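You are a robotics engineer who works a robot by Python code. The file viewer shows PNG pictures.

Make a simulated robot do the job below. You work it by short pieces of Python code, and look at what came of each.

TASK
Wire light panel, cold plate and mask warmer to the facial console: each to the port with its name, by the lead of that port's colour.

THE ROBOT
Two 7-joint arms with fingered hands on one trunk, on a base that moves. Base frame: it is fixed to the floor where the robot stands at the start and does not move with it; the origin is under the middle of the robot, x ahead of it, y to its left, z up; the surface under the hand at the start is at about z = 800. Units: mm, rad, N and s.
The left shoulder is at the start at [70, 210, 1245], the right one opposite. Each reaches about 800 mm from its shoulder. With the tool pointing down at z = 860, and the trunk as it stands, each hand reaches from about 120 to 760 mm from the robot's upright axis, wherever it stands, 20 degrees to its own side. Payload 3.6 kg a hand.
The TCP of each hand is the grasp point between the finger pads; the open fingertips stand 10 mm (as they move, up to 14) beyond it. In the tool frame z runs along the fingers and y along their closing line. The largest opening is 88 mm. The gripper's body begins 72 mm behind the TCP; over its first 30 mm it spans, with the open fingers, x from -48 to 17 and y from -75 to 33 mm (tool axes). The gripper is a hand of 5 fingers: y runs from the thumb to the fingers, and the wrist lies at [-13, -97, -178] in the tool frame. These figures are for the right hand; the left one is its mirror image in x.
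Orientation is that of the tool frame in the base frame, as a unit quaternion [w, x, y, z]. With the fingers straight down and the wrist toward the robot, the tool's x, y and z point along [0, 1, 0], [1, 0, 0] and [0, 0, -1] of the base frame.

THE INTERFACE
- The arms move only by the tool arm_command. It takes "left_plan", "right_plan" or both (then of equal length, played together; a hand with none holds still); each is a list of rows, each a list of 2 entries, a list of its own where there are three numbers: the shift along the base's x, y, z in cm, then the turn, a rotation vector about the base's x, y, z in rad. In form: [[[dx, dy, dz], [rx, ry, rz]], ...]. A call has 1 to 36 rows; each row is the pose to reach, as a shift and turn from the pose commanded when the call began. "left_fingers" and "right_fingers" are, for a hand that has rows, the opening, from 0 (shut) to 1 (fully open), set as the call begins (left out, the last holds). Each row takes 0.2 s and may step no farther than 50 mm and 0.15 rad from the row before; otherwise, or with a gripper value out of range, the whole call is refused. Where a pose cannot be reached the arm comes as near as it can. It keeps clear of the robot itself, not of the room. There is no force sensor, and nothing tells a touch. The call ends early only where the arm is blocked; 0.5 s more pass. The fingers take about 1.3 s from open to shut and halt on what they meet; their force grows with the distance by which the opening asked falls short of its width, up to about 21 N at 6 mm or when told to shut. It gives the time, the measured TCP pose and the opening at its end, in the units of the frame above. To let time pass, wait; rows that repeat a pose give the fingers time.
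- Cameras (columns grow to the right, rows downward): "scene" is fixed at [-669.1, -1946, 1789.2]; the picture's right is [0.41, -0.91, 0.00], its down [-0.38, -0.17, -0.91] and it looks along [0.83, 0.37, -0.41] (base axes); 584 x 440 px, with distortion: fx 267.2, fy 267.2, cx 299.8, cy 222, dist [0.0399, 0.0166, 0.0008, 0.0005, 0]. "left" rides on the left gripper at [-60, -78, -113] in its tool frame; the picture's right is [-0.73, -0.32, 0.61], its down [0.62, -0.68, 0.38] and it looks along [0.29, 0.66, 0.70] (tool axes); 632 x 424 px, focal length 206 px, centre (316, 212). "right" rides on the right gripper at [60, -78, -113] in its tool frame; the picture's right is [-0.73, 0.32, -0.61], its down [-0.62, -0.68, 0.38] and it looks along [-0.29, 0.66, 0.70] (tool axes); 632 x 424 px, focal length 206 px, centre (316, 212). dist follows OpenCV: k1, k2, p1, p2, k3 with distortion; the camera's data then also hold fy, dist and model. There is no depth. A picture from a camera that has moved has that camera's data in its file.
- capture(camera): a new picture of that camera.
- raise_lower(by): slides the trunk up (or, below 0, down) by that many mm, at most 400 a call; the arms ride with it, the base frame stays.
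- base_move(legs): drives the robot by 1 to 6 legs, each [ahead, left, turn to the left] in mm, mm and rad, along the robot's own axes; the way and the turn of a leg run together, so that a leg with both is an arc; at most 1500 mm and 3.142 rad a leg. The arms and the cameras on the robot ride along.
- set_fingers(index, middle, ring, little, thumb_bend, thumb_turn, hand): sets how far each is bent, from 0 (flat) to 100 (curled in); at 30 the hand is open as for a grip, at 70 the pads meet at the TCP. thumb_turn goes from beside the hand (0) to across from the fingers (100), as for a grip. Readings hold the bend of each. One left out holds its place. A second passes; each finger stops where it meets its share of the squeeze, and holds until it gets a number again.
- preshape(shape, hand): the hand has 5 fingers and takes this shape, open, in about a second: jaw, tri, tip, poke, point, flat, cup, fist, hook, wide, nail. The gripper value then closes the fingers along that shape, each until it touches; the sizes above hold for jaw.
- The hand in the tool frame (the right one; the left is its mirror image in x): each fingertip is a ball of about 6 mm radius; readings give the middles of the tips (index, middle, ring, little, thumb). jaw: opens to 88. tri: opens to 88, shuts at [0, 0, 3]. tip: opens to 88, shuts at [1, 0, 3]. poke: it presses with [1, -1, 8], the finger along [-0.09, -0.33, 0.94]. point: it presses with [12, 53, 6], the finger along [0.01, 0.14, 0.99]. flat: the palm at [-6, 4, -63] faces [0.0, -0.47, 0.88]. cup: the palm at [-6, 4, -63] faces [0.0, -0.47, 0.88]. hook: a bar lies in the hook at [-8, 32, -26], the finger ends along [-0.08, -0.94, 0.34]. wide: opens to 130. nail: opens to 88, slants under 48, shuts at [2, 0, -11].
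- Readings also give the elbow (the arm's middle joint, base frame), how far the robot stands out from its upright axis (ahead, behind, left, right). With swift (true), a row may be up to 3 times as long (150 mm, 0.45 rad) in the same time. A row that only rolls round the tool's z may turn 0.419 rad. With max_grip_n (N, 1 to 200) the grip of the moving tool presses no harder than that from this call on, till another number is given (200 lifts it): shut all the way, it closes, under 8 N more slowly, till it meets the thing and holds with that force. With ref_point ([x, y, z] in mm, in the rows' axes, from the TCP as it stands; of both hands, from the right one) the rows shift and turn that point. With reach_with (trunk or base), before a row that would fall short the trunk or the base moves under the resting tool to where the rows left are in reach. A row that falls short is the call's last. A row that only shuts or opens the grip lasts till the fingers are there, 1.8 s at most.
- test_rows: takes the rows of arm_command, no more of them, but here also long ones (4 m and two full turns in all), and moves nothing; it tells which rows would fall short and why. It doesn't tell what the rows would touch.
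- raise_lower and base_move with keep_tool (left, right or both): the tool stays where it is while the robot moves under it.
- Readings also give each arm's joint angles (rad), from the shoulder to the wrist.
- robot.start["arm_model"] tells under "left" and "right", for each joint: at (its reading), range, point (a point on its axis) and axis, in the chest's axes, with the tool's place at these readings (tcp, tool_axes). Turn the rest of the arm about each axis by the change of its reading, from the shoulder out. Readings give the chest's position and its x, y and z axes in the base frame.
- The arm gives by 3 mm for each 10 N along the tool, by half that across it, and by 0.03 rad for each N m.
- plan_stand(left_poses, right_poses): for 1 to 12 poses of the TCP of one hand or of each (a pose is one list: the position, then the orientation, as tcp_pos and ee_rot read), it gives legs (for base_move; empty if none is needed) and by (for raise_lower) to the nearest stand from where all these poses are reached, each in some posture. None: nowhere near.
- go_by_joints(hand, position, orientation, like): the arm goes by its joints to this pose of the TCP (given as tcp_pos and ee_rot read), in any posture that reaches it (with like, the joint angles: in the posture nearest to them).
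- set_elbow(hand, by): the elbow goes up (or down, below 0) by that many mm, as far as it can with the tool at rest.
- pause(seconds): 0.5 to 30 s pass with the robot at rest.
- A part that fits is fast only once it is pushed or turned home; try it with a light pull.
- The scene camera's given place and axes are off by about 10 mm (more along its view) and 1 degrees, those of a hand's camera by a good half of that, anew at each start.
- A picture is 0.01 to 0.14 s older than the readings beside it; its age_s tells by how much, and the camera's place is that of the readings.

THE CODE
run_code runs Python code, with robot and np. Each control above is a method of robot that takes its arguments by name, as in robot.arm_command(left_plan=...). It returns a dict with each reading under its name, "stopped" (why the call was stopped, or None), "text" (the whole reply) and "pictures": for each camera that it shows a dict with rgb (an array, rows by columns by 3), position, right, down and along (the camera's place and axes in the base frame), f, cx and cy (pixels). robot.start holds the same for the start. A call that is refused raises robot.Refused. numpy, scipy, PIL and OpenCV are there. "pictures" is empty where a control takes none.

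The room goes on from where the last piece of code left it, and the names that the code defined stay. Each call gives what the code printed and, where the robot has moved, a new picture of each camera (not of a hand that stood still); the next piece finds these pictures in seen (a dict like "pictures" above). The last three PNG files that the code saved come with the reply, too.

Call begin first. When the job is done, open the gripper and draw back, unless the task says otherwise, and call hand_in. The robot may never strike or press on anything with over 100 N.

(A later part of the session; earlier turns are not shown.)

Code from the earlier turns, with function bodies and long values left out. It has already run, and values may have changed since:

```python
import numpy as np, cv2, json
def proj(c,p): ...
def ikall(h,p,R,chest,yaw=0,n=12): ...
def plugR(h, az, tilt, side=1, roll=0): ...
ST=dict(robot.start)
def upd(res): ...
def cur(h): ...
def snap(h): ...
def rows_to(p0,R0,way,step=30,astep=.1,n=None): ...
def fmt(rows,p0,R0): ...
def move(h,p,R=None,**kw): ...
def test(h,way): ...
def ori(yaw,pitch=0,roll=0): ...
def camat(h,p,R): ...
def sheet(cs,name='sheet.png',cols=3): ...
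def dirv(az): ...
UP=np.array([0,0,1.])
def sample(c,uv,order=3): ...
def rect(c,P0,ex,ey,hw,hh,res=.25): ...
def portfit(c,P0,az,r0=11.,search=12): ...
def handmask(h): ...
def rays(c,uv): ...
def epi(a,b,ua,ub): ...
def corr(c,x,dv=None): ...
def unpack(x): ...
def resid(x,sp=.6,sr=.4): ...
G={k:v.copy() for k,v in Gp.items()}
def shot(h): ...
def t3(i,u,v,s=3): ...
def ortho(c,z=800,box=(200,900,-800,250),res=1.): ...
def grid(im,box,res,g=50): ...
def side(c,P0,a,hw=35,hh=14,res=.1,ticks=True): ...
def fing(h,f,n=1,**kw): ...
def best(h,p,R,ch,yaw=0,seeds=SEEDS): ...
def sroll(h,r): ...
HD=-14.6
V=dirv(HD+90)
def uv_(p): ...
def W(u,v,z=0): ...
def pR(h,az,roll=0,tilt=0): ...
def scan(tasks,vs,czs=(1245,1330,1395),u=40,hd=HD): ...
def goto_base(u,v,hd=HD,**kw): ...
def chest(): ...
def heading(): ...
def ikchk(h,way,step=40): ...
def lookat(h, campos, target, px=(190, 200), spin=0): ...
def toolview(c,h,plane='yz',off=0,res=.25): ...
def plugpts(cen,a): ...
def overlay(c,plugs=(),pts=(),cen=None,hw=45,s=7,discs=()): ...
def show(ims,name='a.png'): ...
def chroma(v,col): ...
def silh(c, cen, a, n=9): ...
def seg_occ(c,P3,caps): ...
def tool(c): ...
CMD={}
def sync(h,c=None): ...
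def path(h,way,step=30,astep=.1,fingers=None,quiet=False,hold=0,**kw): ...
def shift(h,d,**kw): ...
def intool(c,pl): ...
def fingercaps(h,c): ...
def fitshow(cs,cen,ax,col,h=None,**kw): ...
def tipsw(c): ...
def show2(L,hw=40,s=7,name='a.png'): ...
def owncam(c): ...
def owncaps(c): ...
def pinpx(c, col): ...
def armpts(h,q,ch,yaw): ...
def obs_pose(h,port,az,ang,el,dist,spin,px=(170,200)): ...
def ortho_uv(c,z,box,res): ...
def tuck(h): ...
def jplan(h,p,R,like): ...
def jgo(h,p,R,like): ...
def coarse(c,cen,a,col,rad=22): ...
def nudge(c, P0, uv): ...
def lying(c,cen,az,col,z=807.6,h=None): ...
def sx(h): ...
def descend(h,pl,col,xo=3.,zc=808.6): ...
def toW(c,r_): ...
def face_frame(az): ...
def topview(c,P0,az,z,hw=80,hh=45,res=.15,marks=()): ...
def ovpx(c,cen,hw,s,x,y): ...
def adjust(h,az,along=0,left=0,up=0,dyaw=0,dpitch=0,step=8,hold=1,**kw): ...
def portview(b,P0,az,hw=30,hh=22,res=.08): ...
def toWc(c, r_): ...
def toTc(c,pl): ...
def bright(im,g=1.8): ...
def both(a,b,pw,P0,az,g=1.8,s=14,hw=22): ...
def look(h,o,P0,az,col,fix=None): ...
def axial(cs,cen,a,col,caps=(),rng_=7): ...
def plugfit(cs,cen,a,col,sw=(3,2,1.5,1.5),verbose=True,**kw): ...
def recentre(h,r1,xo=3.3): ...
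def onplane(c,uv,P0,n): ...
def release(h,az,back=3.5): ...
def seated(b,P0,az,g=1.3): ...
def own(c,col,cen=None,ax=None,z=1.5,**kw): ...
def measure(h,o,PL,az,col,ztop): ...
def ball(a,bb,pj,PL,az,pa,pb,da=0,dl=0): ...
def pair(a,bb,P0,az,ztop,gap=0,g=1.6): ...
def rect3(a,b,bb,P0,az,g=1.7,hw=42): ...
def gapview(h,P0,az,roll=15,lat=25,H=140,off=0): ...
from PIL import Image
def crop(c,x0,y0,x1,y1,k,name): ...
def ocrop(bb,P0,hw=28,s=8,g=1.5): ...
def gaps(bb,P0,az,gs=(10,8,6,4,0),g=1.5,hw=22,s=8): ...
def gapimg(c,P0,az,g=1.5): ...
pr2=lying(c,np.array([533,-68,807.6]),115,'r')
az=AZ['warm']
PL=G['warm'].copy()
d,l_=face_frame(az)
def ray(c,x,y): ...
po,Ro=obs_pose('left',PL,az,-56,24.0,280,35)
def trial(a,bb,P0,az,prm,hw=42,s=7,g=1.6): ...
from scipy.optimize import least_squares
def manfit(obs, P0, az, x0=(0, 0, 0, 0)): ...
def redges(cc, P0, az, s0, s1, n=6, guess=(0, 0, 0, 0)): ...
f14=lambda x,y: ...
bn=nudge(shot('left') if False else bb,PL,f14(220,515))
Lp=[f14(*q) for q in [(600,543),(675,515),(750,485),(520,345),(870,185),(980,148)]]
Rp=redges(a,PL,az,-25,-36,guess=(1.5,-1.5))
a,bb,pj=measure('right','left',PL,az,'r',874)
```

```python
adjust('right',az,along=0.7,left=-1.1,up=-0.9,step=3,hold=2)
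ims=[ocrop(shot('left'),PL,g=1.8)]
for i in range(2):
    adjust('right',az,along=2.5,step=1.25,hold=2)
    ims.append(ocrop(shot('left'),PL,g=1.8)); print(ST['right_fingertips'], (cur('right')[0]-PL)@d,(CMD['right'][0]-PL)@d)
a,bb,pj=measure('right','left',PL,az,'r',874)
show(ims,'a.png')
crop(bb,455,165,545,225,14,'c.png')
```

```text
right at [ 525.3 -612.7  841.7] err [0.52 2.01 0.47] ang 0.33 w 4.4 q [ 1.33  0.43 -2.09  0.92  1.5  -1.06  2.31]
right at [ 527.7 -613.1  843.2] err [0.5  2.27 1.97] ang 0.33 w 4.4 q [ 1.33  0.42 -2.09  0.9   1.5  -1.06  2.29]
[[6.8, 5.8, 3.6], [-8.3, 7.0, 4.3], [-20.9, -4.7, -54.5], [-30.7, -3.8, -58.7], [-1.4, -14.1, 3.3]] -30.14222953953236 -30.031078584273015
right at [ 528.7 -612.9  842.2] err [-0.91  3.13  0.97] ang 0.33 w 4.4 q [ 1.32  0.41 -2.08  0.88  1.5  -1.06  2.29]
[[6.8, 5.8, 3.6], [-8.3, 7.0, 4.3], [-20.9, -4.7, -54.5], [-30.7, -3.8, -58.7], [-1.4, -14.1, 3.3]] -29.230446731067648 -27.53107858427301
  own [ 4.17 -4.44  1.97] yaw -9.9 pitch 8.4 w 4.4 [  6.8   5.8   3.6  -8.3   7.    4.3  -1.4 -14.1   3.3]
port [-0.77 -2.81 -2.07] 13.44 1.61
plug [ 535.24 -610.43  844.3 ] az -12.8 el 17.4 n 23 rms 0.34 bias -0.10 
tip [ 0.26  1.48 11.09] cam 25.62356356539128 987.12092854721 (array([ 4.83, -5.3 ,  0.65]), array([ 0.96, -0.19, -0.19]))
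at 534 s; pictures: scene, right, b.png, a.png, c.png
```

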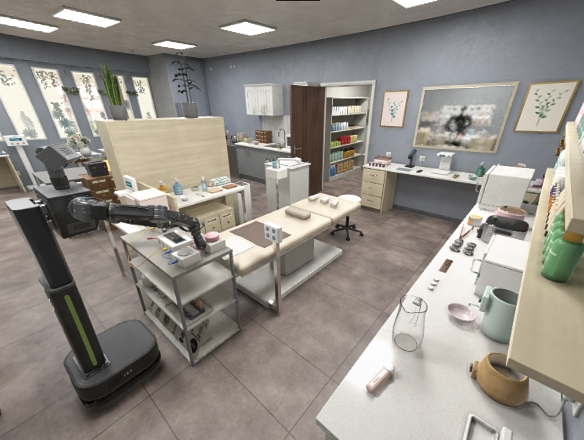

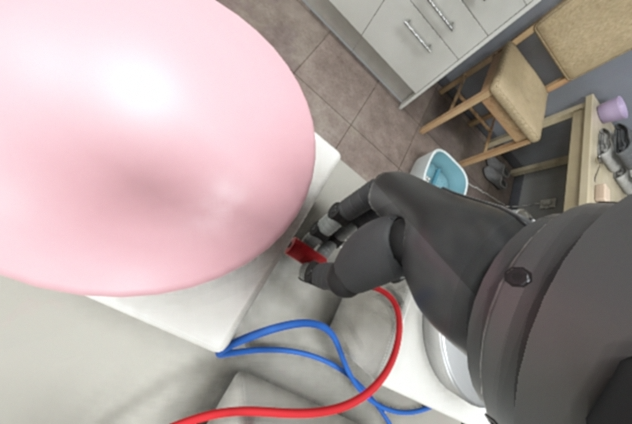

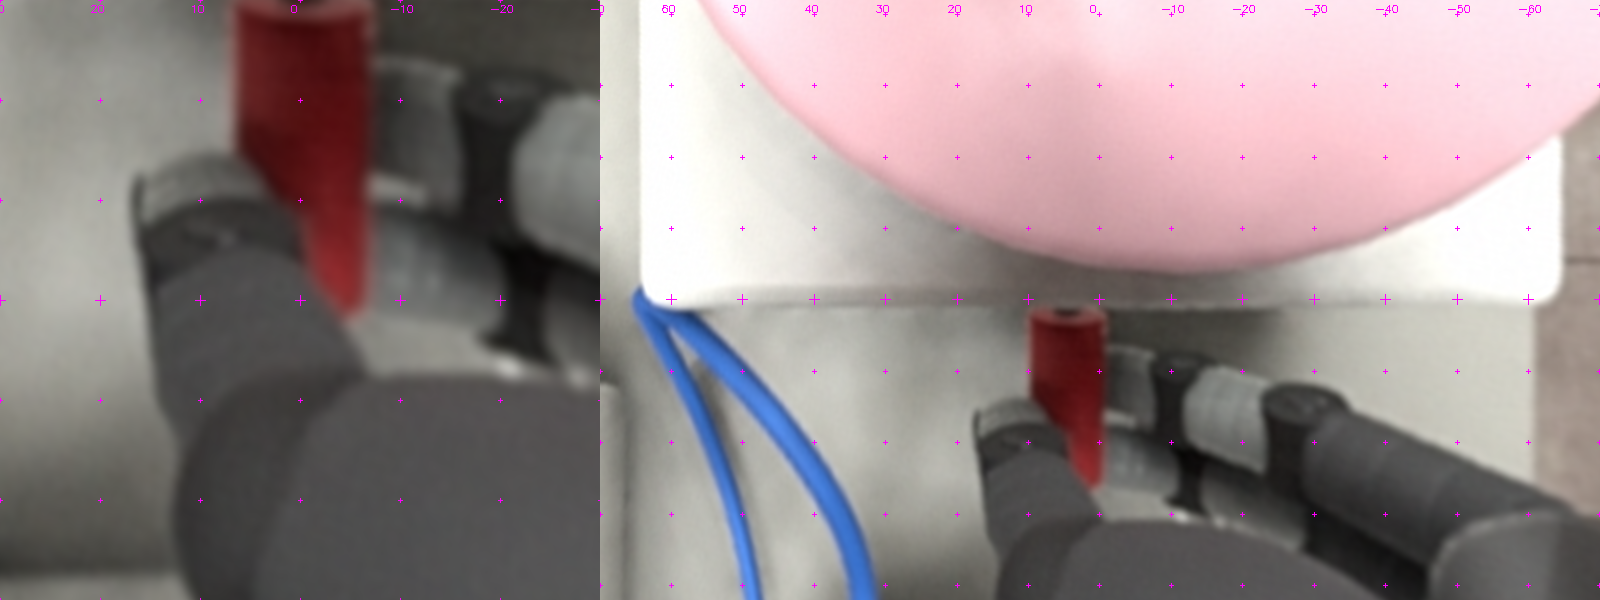

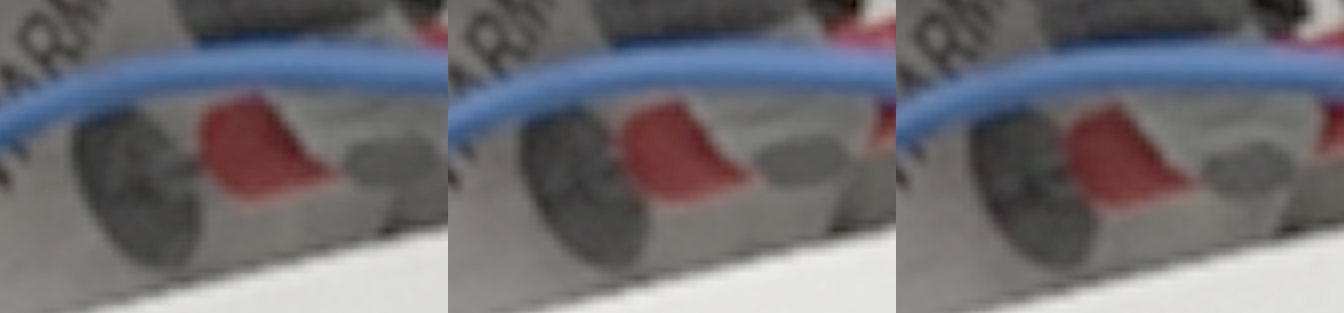

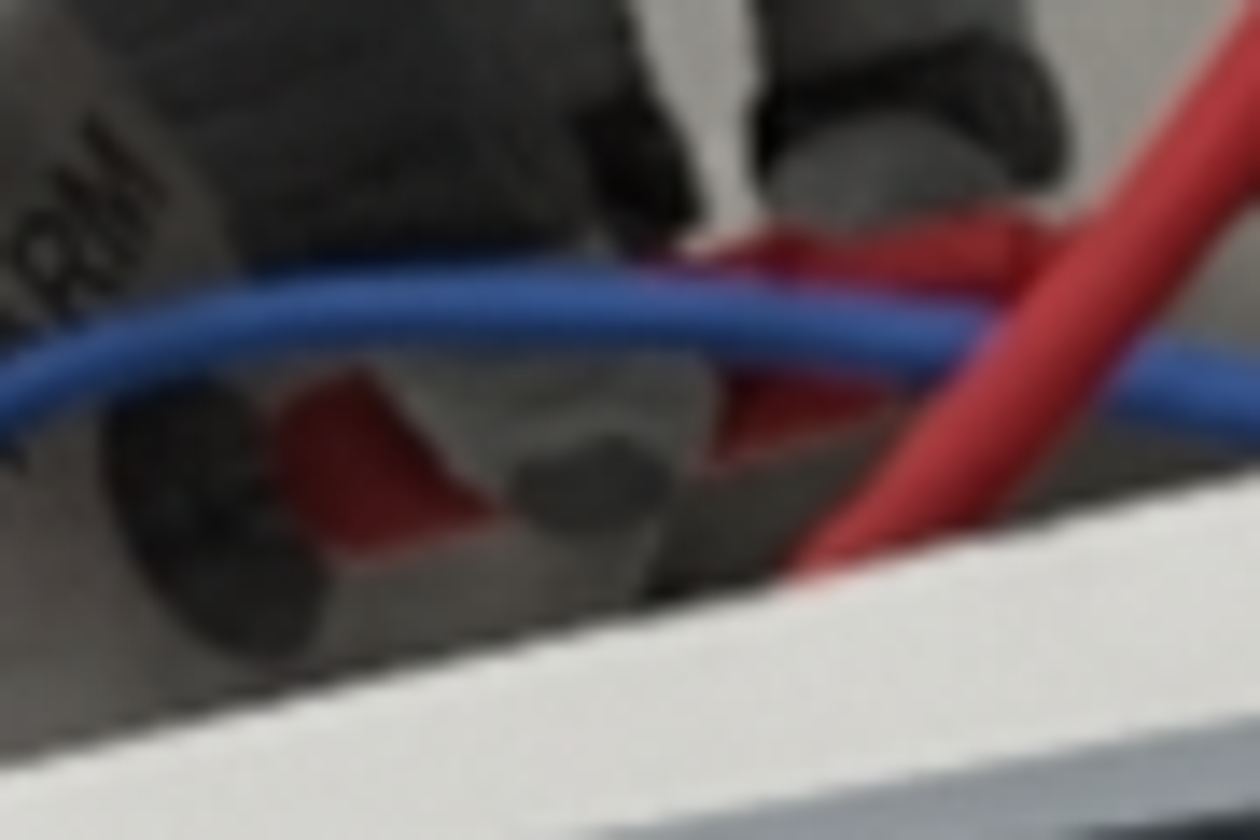

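```python
ims=[ocrop(bb,PL,g=1.8)]
for i in range(2):
    adjust('right',az,along=1.5,step=1.5,hold=1)
    ims.append(ocrop(shot('left'),PL,g=1.8)); print(ST['right_fingertips'], (cur('right')[0]-PL)@d,(CMD['right'][0]-PL)@d)
show(ims,'a.png')
```

```text
right at [ 529.8 -614.1  841.3] err [-1.25  2.32  0.07] ang 0.42 w 4.4 q [ 1.32  0.41 -2.08  0.87  1.51 -1.06  2.28]
[[6.8, 5.8, 3.6], [-8.3, 7.0, 4.3], [-20.9, -4.7, -54.5], [-30.7, -3.8, -58.7], [-1.4, -14.1, 3.3]] -27.8527859108057 -26.031078584273047
right at [ 531.3 -613.9  841. ] err [-1.2   2.92 -0.23] ang 0.36 w 4.4 q [ 1.31  0.4  -2.08  0.85  1.51 -1.07  2.26]
[[6.8, 5.8, 3.6], [-8.3, 7.0, 4.3], [-20.9, -4.7, -54.5], [-30.7, -3.8, -58.7], [-1.6, -13.2, 3.5]] -26.45872439311209 -24.531078584273082
at 535 s; pictures: scene, a.png
```

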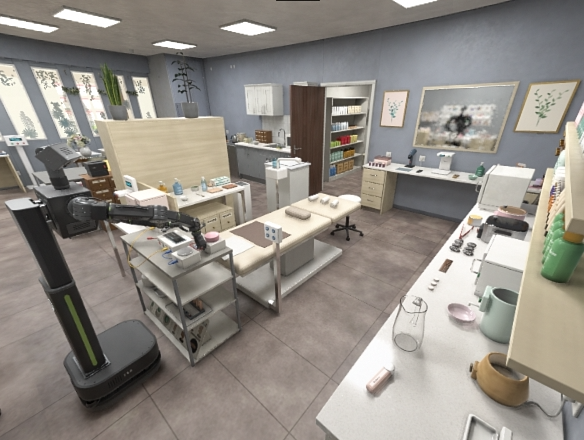

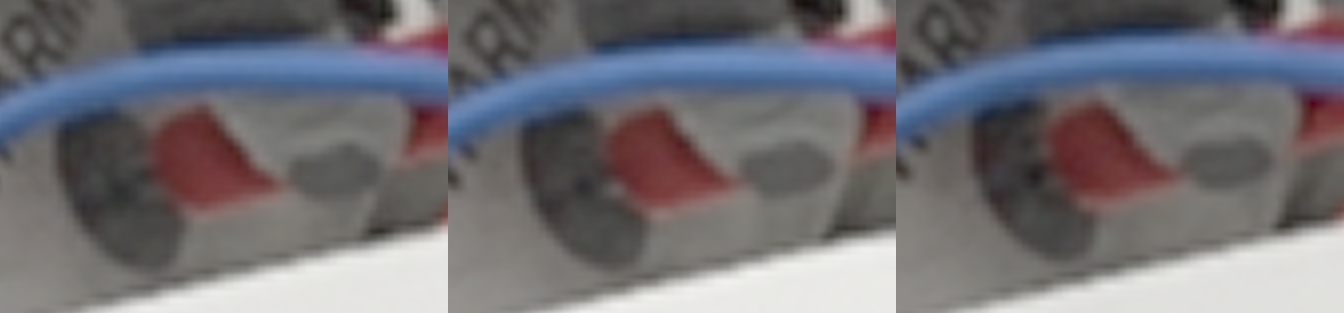

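```python
ims=[]
for i in range(4):
    kw=dict(max_grip_n=16) if i==0 else {}
    adjust('right',az,along=1.5,step=1.5,hold=1,**kw)
    ims.append(ocrop(shot('left'),PL,g=1.8)); print(ST['right_fingertips'], (cur('right')[0]-PL)@d,(CMD['right'][0]-PL)@d)
show(ims,'a.png')
```

```text
right at [ 533.6 -614.1  841.4] err [-0.35  3.11  0.17] ang 0.36 w 3.3 q [ 1.31  0.39 -2.07  0.83  1.52 -1.07  2.25]
[[3.3, 6.2, 4.2], [-6.6, 6.7, 3.8], [-21.4, -3.1, -54.6], [-30.7, -3.8, -58.7], [-1.6, -13.2, 3.5]] -24.187467720666 -23.031078584273118
right at [ 532.8 -614.8  841.4] err [-2.59  2.81  0.17] ang 0.36 w 3.3 q [ 1.31  0.39 -2.07  0.81  1.52 -1.07  2.24]
[[3.3, 6.2, 4.2], [-6.6, 6.7, 3.8], [-21.4, -3.1, -54.6], [-30.7, -3.8, -58.7], [-2.4, -14.6, 3.1]] -24.77440252045656 -21.531078584273157
right at [ 535.5 -614.2  841.4] err [-1.34  3.8   0.17] ang 0.36 w 3.6 q [ 1.3   0.38 -2.06  0.8   1.52 -1.07  2.23]
[[3.3, 6.2, 4.2], [-6.6, 6.7, 3.8], [-21.4, -3.1, -54.6], [-30.7, -3.8, -58.7], [-2.4, -14.6, 3.1]] -22.328421320599663 -20.031078584273192
right at [ 535.6 -615.9  841.1] err [-2.69  2.5  -0.13] ang 0.36 w 2.9 q [ 1.3   0.38 -2.06  0.79  1.53 -1.07  2.22]
[[4.6, 5.8, 4.1], [-4.1, 6.1, 3.6], [-21.4, -3.1, -54.6], [-30.7, -3.8, -58.7], [-2.4, -14.6, 3.1]] -21.783381393812746 -18.531078584273228
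at 538 s; pictures: scene, right, a.png
```

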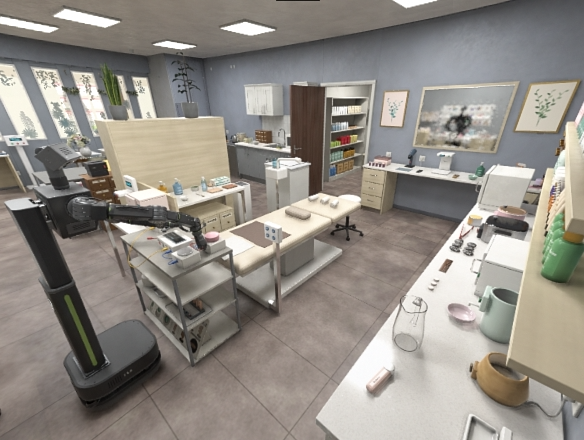

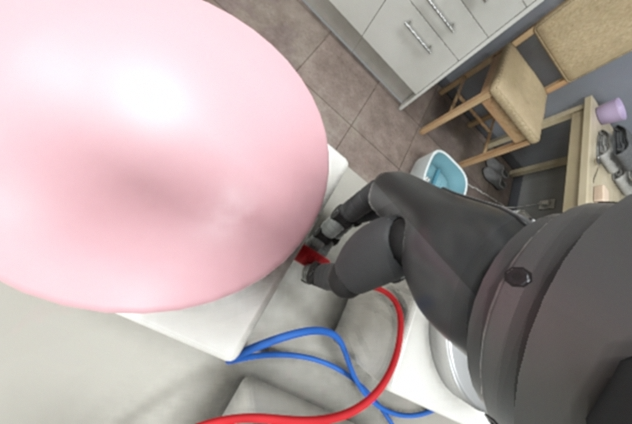

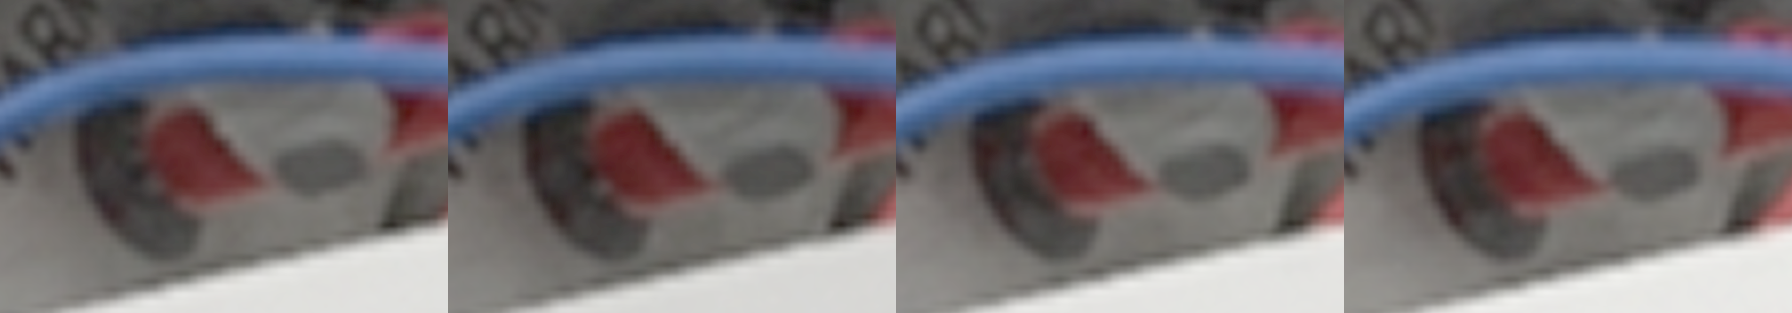

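```python
ims=[]
for i in range(3):
    adjust('right',az,along=1.5,step=1.5,hold=1)
    ims.append(ocrop(shot('left'),PL,g=1.8)); print(ST['right_fingertips'], (cur('right')[0]-PL)@d,(CMD['right'][0]-PL)@d)
show(ims,'a.png')
```

```text
right at [ 538.3 -617.7  840.6] err [-1.43  1.1  -0.63] ang 0.36 w 3.0 q [ 1.3   0.37 -2.06  0.77  1.53 -1.07  2.21]
[[4.3, 4.8, 3.5], [-4.1, 6.1, 3.6], [-21.4, -3.1, -54.6], [-30.7, -3.8, -58.7], [-2.9, -15.6, 2.2]] -18.704104874039068 -17.031078584273263
right at [ 538.4 -618.1  841.1] err [-2.78  1.09 -0.13] ang 0.51 w 2.0 q [ 1.29  0.37 -2.06  0.76  1.53 -1.08  2.21]
[[9.3, 4.8, 2.9], [-4.1, 6.1, 3.6], [-21.4, -3.1, -54.6], [-30.7, -3.8, -58.7], [-0.9, -15.0, 3.5]] -18.502099912207125 -15.5310785842733
right at [ 539.  -616.2  841.8] err [-3.63  3.39  0.57] ang 0.51 w 2.8 q [ 1.29  0.37 -2.06  0.76  1.53 -1.07  2.2 ]
[[8.3, 5.8, 3.4], [-6.9, 6.5, 3.9], [-21.4, -3.1, -54.6], [-30.7, -3.8, -58.7], [-1.6, -13.9, 2.4]] -18.424724256066625 -14.031078584273336
at 540 s; pictures: scene, right, a.png
```

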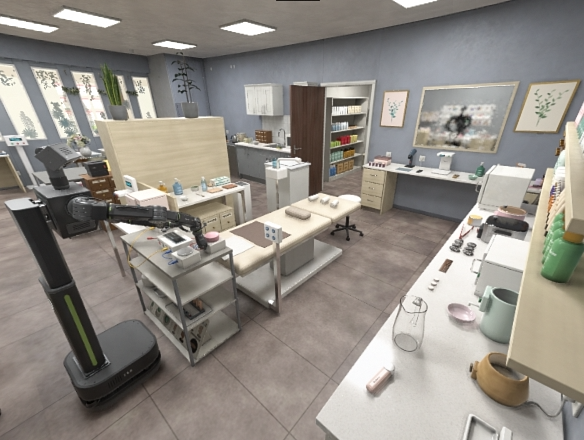

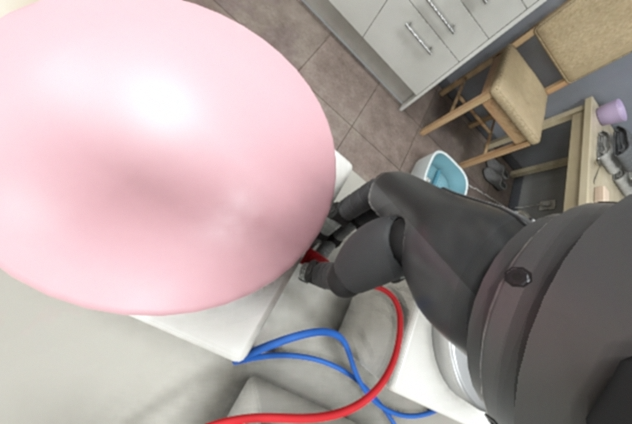

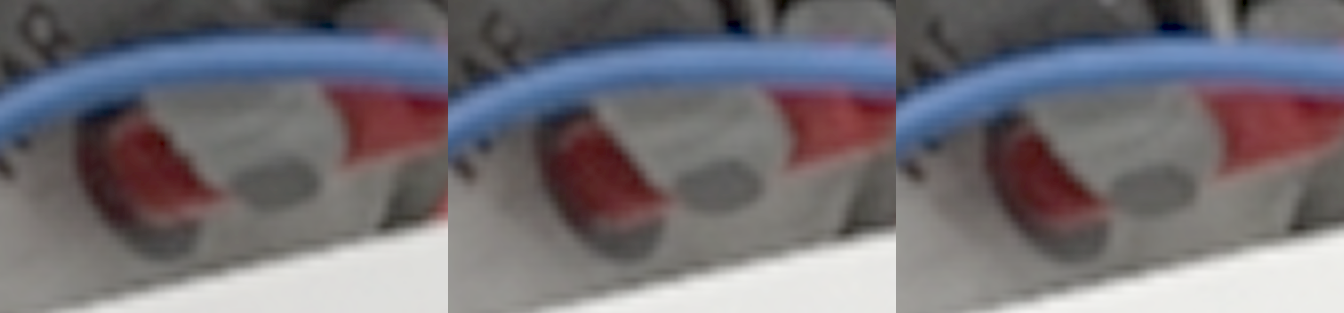

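```python
release('right',az,back=3.0)
print(uv_(cur('right')[0]),ST['right_width'])
bb=shot('left'); crop(bb,440,150,600,240,8,'c.png')
```

```text
right at [ 507.8 -626.5  883.8] err [0.18 0.96 1.  ] ang 0.26 w 27.0 q [ 1.45  0.56 -2.11  1.16  1.46 -1.11  2.38]
[ 649.32 -478.27  883.8 ] 27.0
at 545 s; pictures: scene, right, c.png
```

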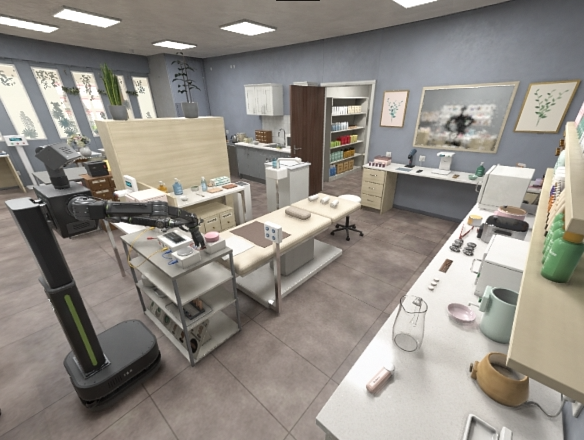

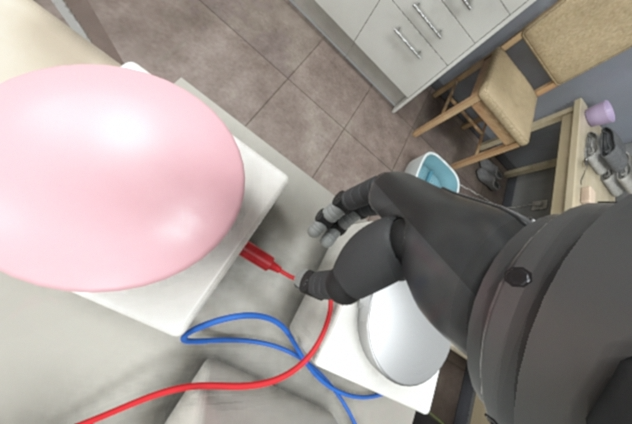

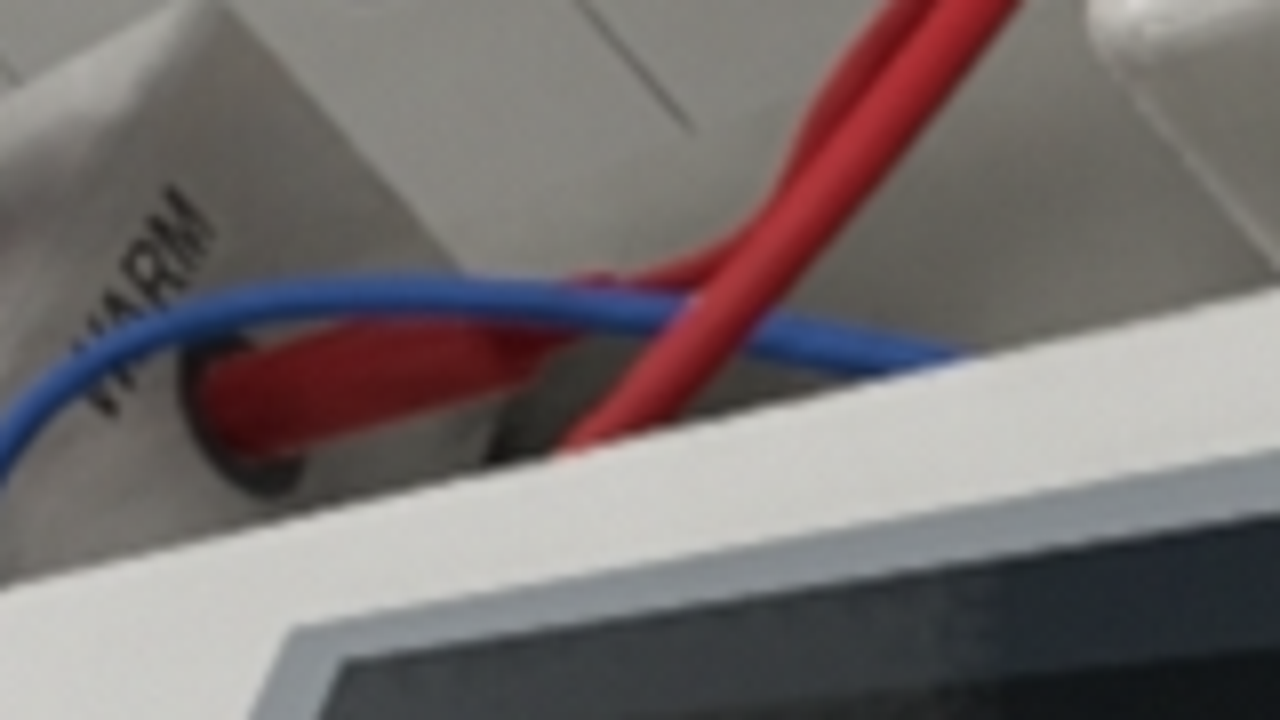

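```python
c=shot('right'); ca=(c['position']-PL)@d; print(ca)
shift('right',UP*25,step=15)
shift('right',-d*(ca+10),step=15)
c=shot('right'); print((c['position']-PL)@d)
show([gapimg(c,PL,az),np.asarray(topview(c,PL,az,874,hw=75,hh=25,res=0.08))[:, ::2]])
```

```text
6.5256523505105335
right at [ 507.  -626.2  908.1] err [-0.62  1.26  0.3 ] ang 0.26 w 27.0 q [ 1.5   0.6  -2.1   1.22  1.46 -1.15  2.39]
right at [ 492.1 -620.6  908.4] err [0.42 2.5  0.6 ] ang 0.26 w 27.0 q [ 1.54  0.64 -2.15  1.32  1.45 -1.14  2.45]
-9.323731836509552
at 547 s; pictures: scene, right, a.png
```

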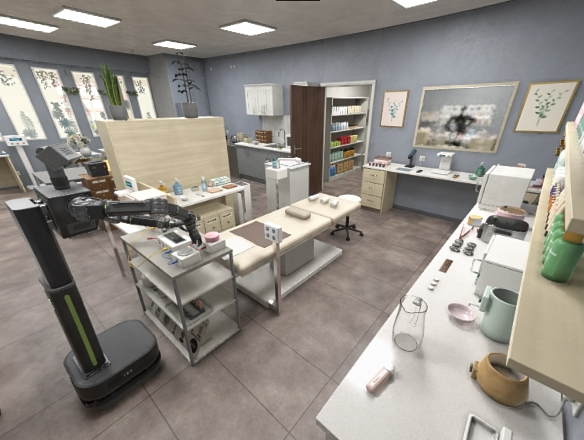

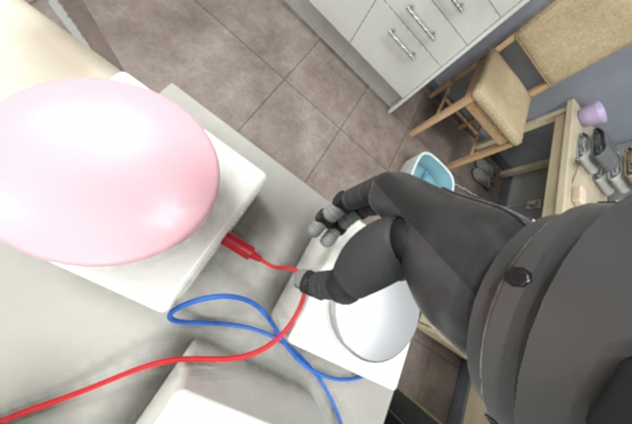

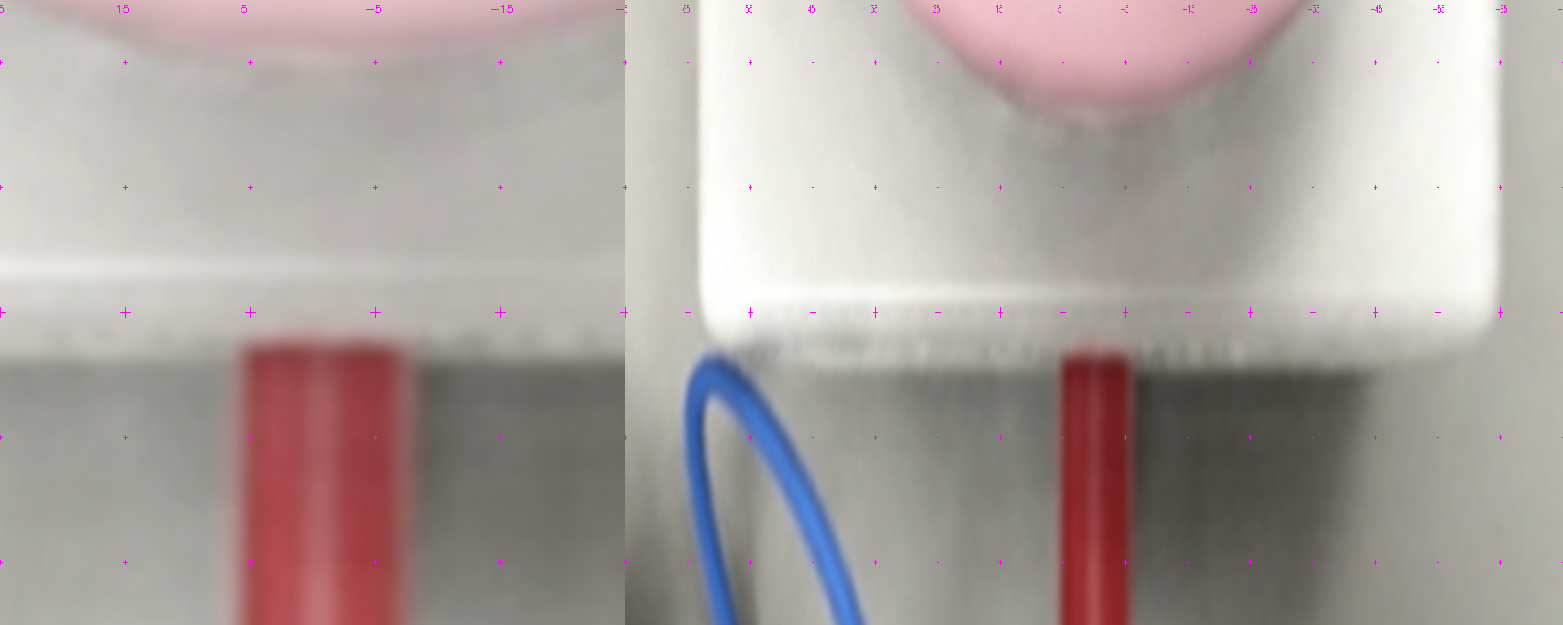

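```python
G['warm']=PL-d*1.5
bu,bv=uv_(np.r_[ST['robot x, y, heading'][:2],0])[:2]
path('left',[(po+UP*60+V*60,Ro),(W(560,-80,1000),ori(HD-5,30)),(W(bu+425,bv+220,975),ori(HD,27))],step=40)
way=[(W(630,-470,960),pR('right',az,20)),(W(620,-420,990),pR('right',30,10)),(W(640,-340,1010),pR('right',85,0))]
test('right',way)
path('right',way,step=35)
c=shot('right')
Image.fromarray(c['rgb']).resize((1264,848),Image.LANCZOS).save('r.png')
```

```text
left at [ 472.1 -117.5  973.5] err [-0.13 -1.17 -1.5 ] ang 0.21 w 17.4 q [-0.38  0.38 -0.12  2.37 -0.1  -0.87  0.45]
every row is in reach
right fingertips at the last pose, as now bent (base frame): [[553.0, -484.0, 1006.0], [552.0, -498.0, 1006.0], [526.0, -510.0, 1055.0], [525.0, -520.0, 1061.0], [514.0, -488.0, 1007.0]]
right at [ 533.5 -486.7 1009.9] err [-0.13  3.65 -0.1 ] ang 0.26 w 27.0 q [ 1.77  0.62 -2.18  1.76  0.91 -0.78  1.38]
at 556 s; pictures: scene, right, left, r.png
```

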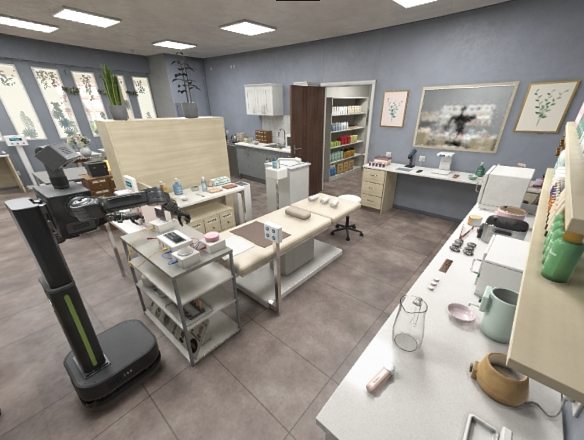

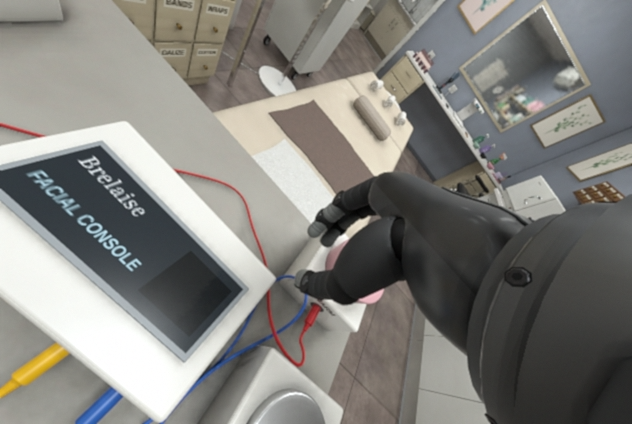

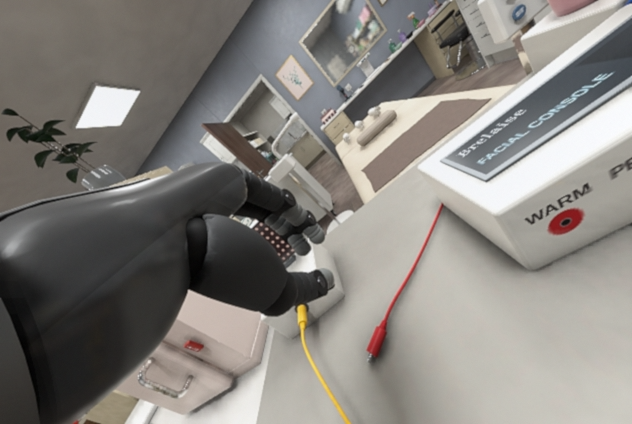

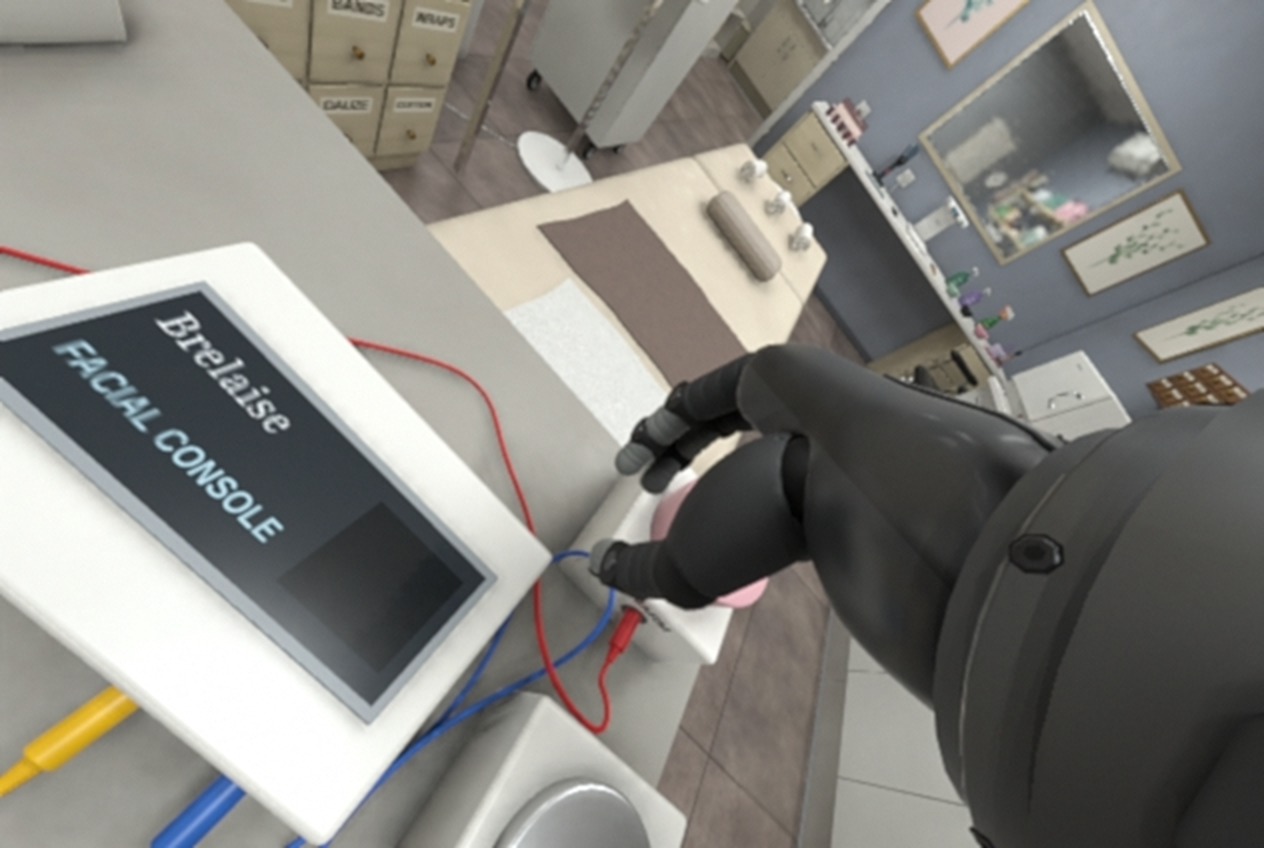

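```python
path('right',[(W(540,-345,985),pR('right',100,0))],step=40)
r=goto_base(55,100); CMD.clear()
print(ST['chest position'],uv_(cur('left')[0]),uv_(cur('right')[0]))
Rg=pR('right',117,0)
way=[(W(535,40,920),Rg)]
test('right',way+[(W(537,64,830),Rg),(W(537,64,808),Rg)])
path('right',way,step=35)
c=shot('right')
pr2=lying(c,pr2[0],117,'r')
print(uv_(pr2[0]))
Image.fromarray(c['rgb']).resize((1264,848),Image.LANCZOS).save('r.png')
```

```text
right at [ 436.7 -467.7  987.5] err [1.1  2.28 2.5 ] ang 0.16 w 27.0 q [ 1.72  0.84 -2.2   2.11  0.64 -0.76  1.33]
base [55.04 97.73] -12.8 out [530.0, 267.0, 383.0, 500.0]
[78.6, 77.2, 1292.9] [476.03 317.55 974.1 ] [535.52 -29.46 987.6 ]
every row is in reach
right fingertips at the last pose, as now bent (base frame): [[550.0, -57.0, 804.0], [557.0, -70.0, 804.0], [541.0, -94.0, 853.0], [545.0, -103.0, 860.0], [519.0, -81.0, 805.0]]
right at [527.8 -94.2 920.7] err [-0.01  1.95  0.7 ] ang 0.14 w 27.0 q [ 1.53  0.61 -2.2   1.88  0.54 -0.57  1.24]
plug [531.68 -77.4  807.6 ] az 118.3 el -0.0 n 24 rms 0.27 bias -0.24 
[534.02  59.12 807.6 ]
at 561 s; pictures: scene, right, left, r.png
```

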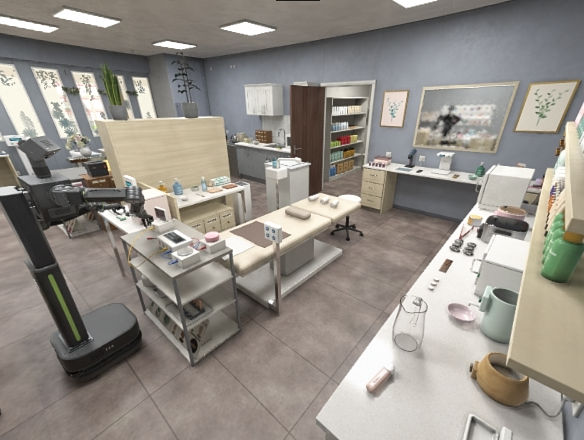

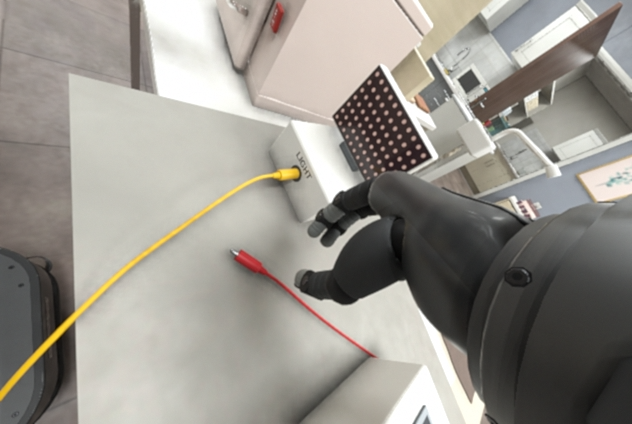

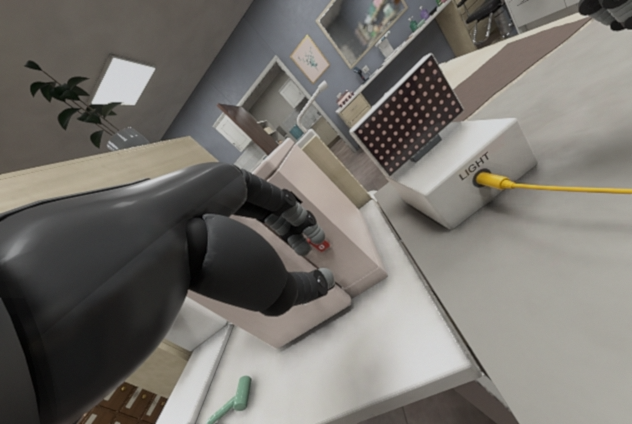

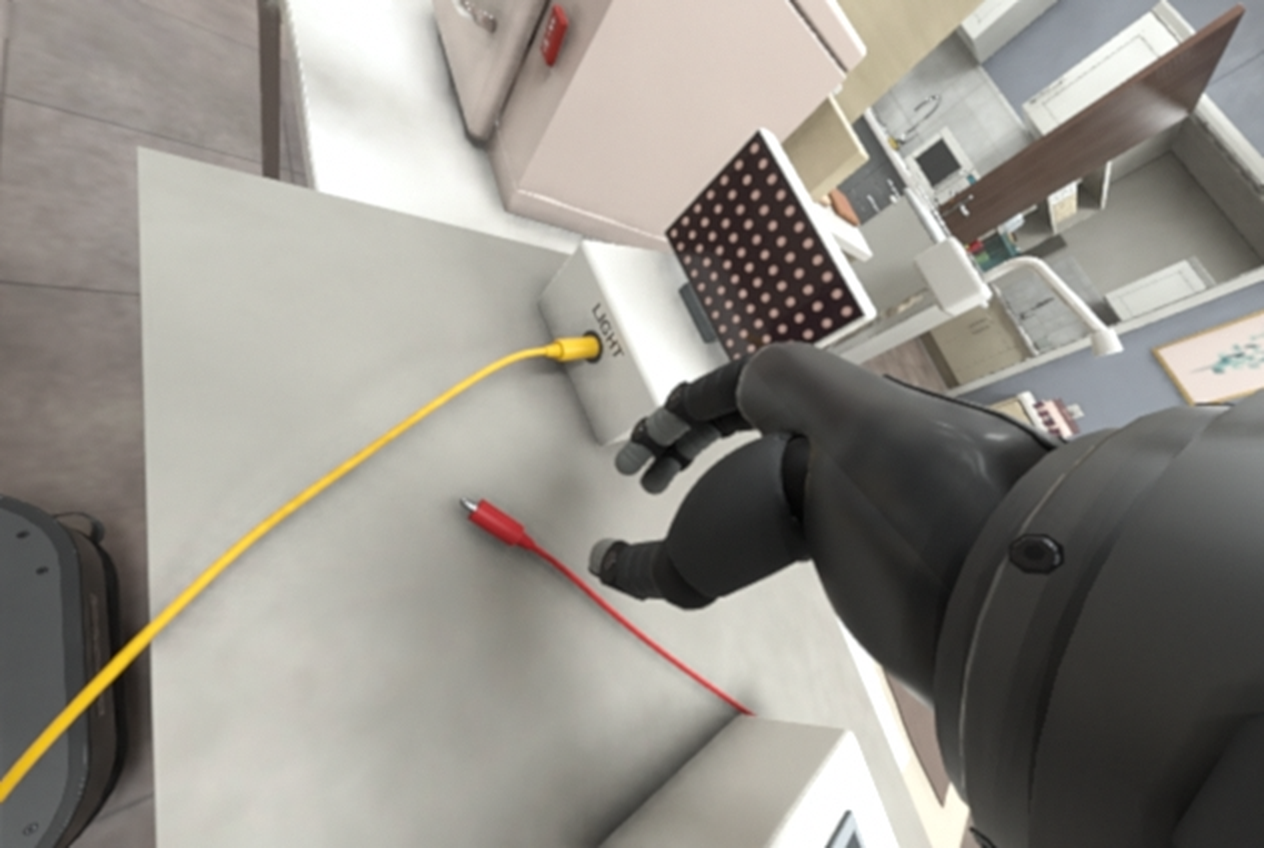

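```python
fing('right',0.26,n=2,max_grip_n=12)
Rg=pR('right',118.2,0)
tp=pr2[0]-Rg@np.array([3.5,0,0]); tp[2]=840
path('right',[(tp+UP*35,Rg),(tp,Rg)],step=20,hold=1)
c=shot('right'); pl=lying(c,pr2[0],118,'r')
p,R=cur('right'); print(R.T@(pl[0]-p), R.T@pl[1], ST['right_fingertips'])
tp=pl[0]-R@np.array([3.8,-0.5,0]); tp[2]=816
move('right',tp,Rg,step=8,hold=1)
c=shot('right'); pl=lying(c,pl[0],118,'r')
p,R=cur('right'); print(R.T@(pl[0]-p), R.T@pl[1], ST['right_fingertips'])
o=own(c,'r',z=p[2]-807.6,flat=True)
t2=tp+R@np.array([o[0][0]-4.0,o[0][1]+0.7,0])*0.7; t2[2]=809
move('right',t2,Rg,step=3,hold=2)
c=shot('right'); own(c,'r',z=2.5,flat=True)
crop(c,220,170,400,330,6,'a.png')
```

```text
right at [530.9 -79.8 838. ] err [-2.43  0.68 -2.  ] ang 0.17 w 23.5 q [ 1.32  0.5  -2.17  1.66  0.38 -0.5   1.3 ]
plug [531.6  -77.65 807.6 ] az 117.9 el -0.0 n 21 rms 0.08 bias -0.04 
[ 1.48  1.61 30.41] [1. 0. 0.] [[7.5, 16.4, 2.7], [-8.1, 17.7, 2.4], [-20.9, -5.6, -46.1], [-30.4, -5.6, -52.6], [0.2, -18.6, 2.6]]
right at [534.2 -81.  815.1] err [ 0.37 -0.24 -0.9 ] ang 0.17 w 23.5 q [ 1.25  0.48 -2.15  1.57  0.34 -0.46  1.29]
plug [531.55 -77.52 807.6 ] az 117.3 el 0.0 n 20 rms 0.39 bias 0.02 
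[ 4.3  -0.7   7.51] [1.   0.01 0.  ] [[7.5, 16.4, 2.7], [-8.1, 17.7, 2.4], [-20.9, -5.6, -46.1], [-30.4, -5.6, -52.6], [0.2, -18.6, 2.6]]
  own [ 4.36 -1.55  7.5 ] yaw 1.1 pitch -0.0 w 23.5 [  7.5  16.4   2.7  -8.1  17.7   2.4   0.2 -18.6   2.6]
right at [533.6 -81.4 810.3] err [ 0.41 -0.58  1.3 ] ang 0.17 w 24.1 q [ 1.23  0.47 -2.14  1.55  0.33 -0.46  1.29]
  own [ 4.42 -0.52  2.5 ] yaw 1.6 pitch -0.0 w 24.1 [  7.5  16.4   2.7  -8.1  17.7   2.4   0.2 -18.6   2.6]
at 566 s; pictures: scene, right, a.png
```

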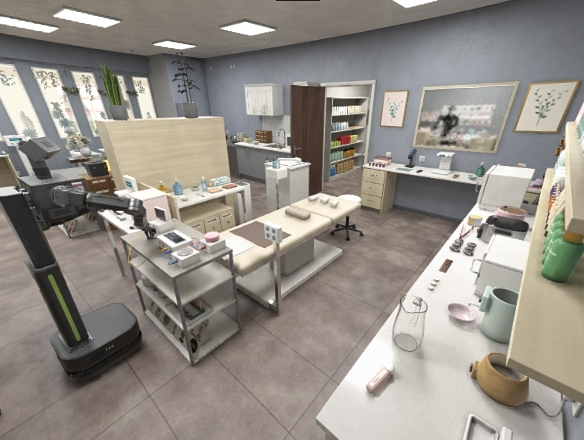

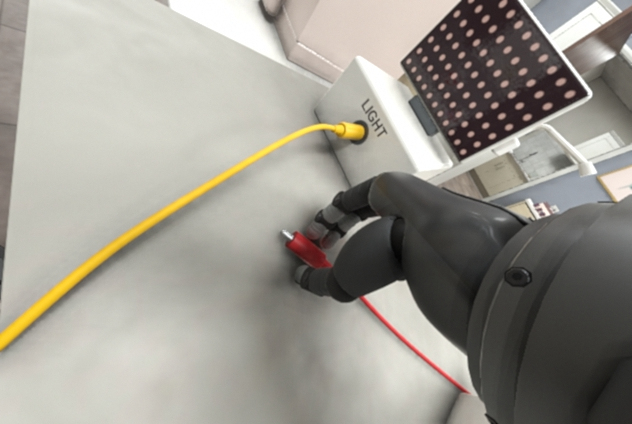

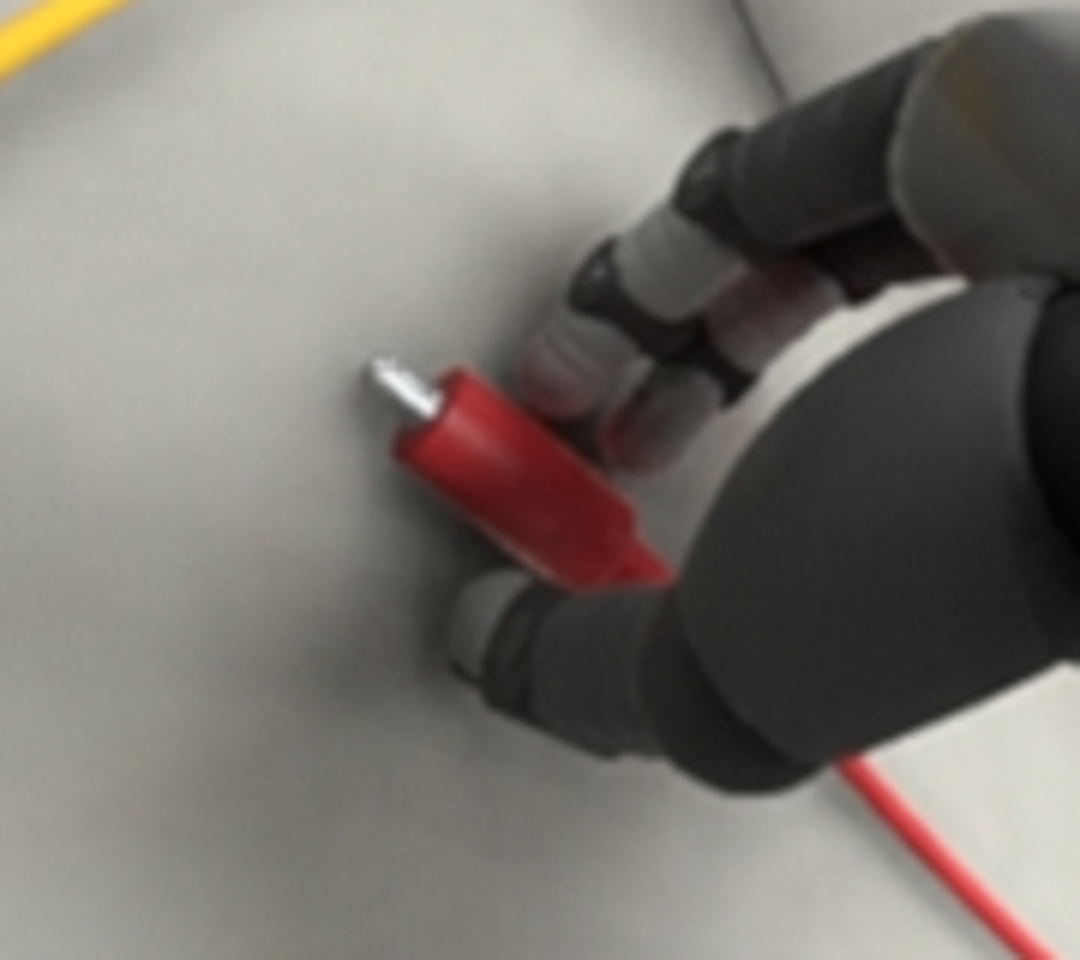

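```python
shift('right',dirv(118)*0.6+UP*0.2,step=3)
fing('right',0,n=2,max_grip_n=12)
c=shot('right'); own(c,'r',z=2.5)
i1=c
shift('right',UP*2.5,step=2,hold=2)
c=shot('right'); own(c,'r',z=2.5)
shift('right',UP*10,step=3,hold=2)
c=shot('right'); own(c,'r',z=2.5)
crop(c,220,170,400,330,5,'b.png')
```

```text
right at [533.8 -80.2 810.7] err [0.9  0.09 1.5 ] ang 0.17 w 24.6 q [ 1.23  0.47 -2.14  1.55  0.34 -0.46  1.29]
  own [ 5.64 -3.52  2.76] yaw -10.8 pitch 11.9 w 6.0 [  6.7   8.    4.   -8.4   8.    3.8  -0.4 -14.7   3.5]
right at [534.7 -81.2 809.6] err [ 1.8  -0.91 -2.1 ] ang 0.17 w 7.2 q [ 1.23  0.47 -2.14  1.56  0.33 -0.46  1.29]
  own [ 5.75 -2.63  2.71] yaw -12.9 pitch 10.0 w 7.2 [  8.2   7.1   3.6  -7.2   9.5   3.    0.7 -12.4   3.1]
right at [534.6 -79.2 821.4] err [ 1.7   1.09 -0.3 ] ang 0.17 w 6.9 q [ 1.26  0.49 -2.14  1.59  0.35 -0.48  1.28]
  own [ 5.76 -2.43  2.63] yaw -8.7 pitch 6.3 w 6.9 [  7.9   8.    4.4  -7.2   9.5   3.    0.7 -12.4   3.1]
at 570 s; pictures: scene, right, b.png
```

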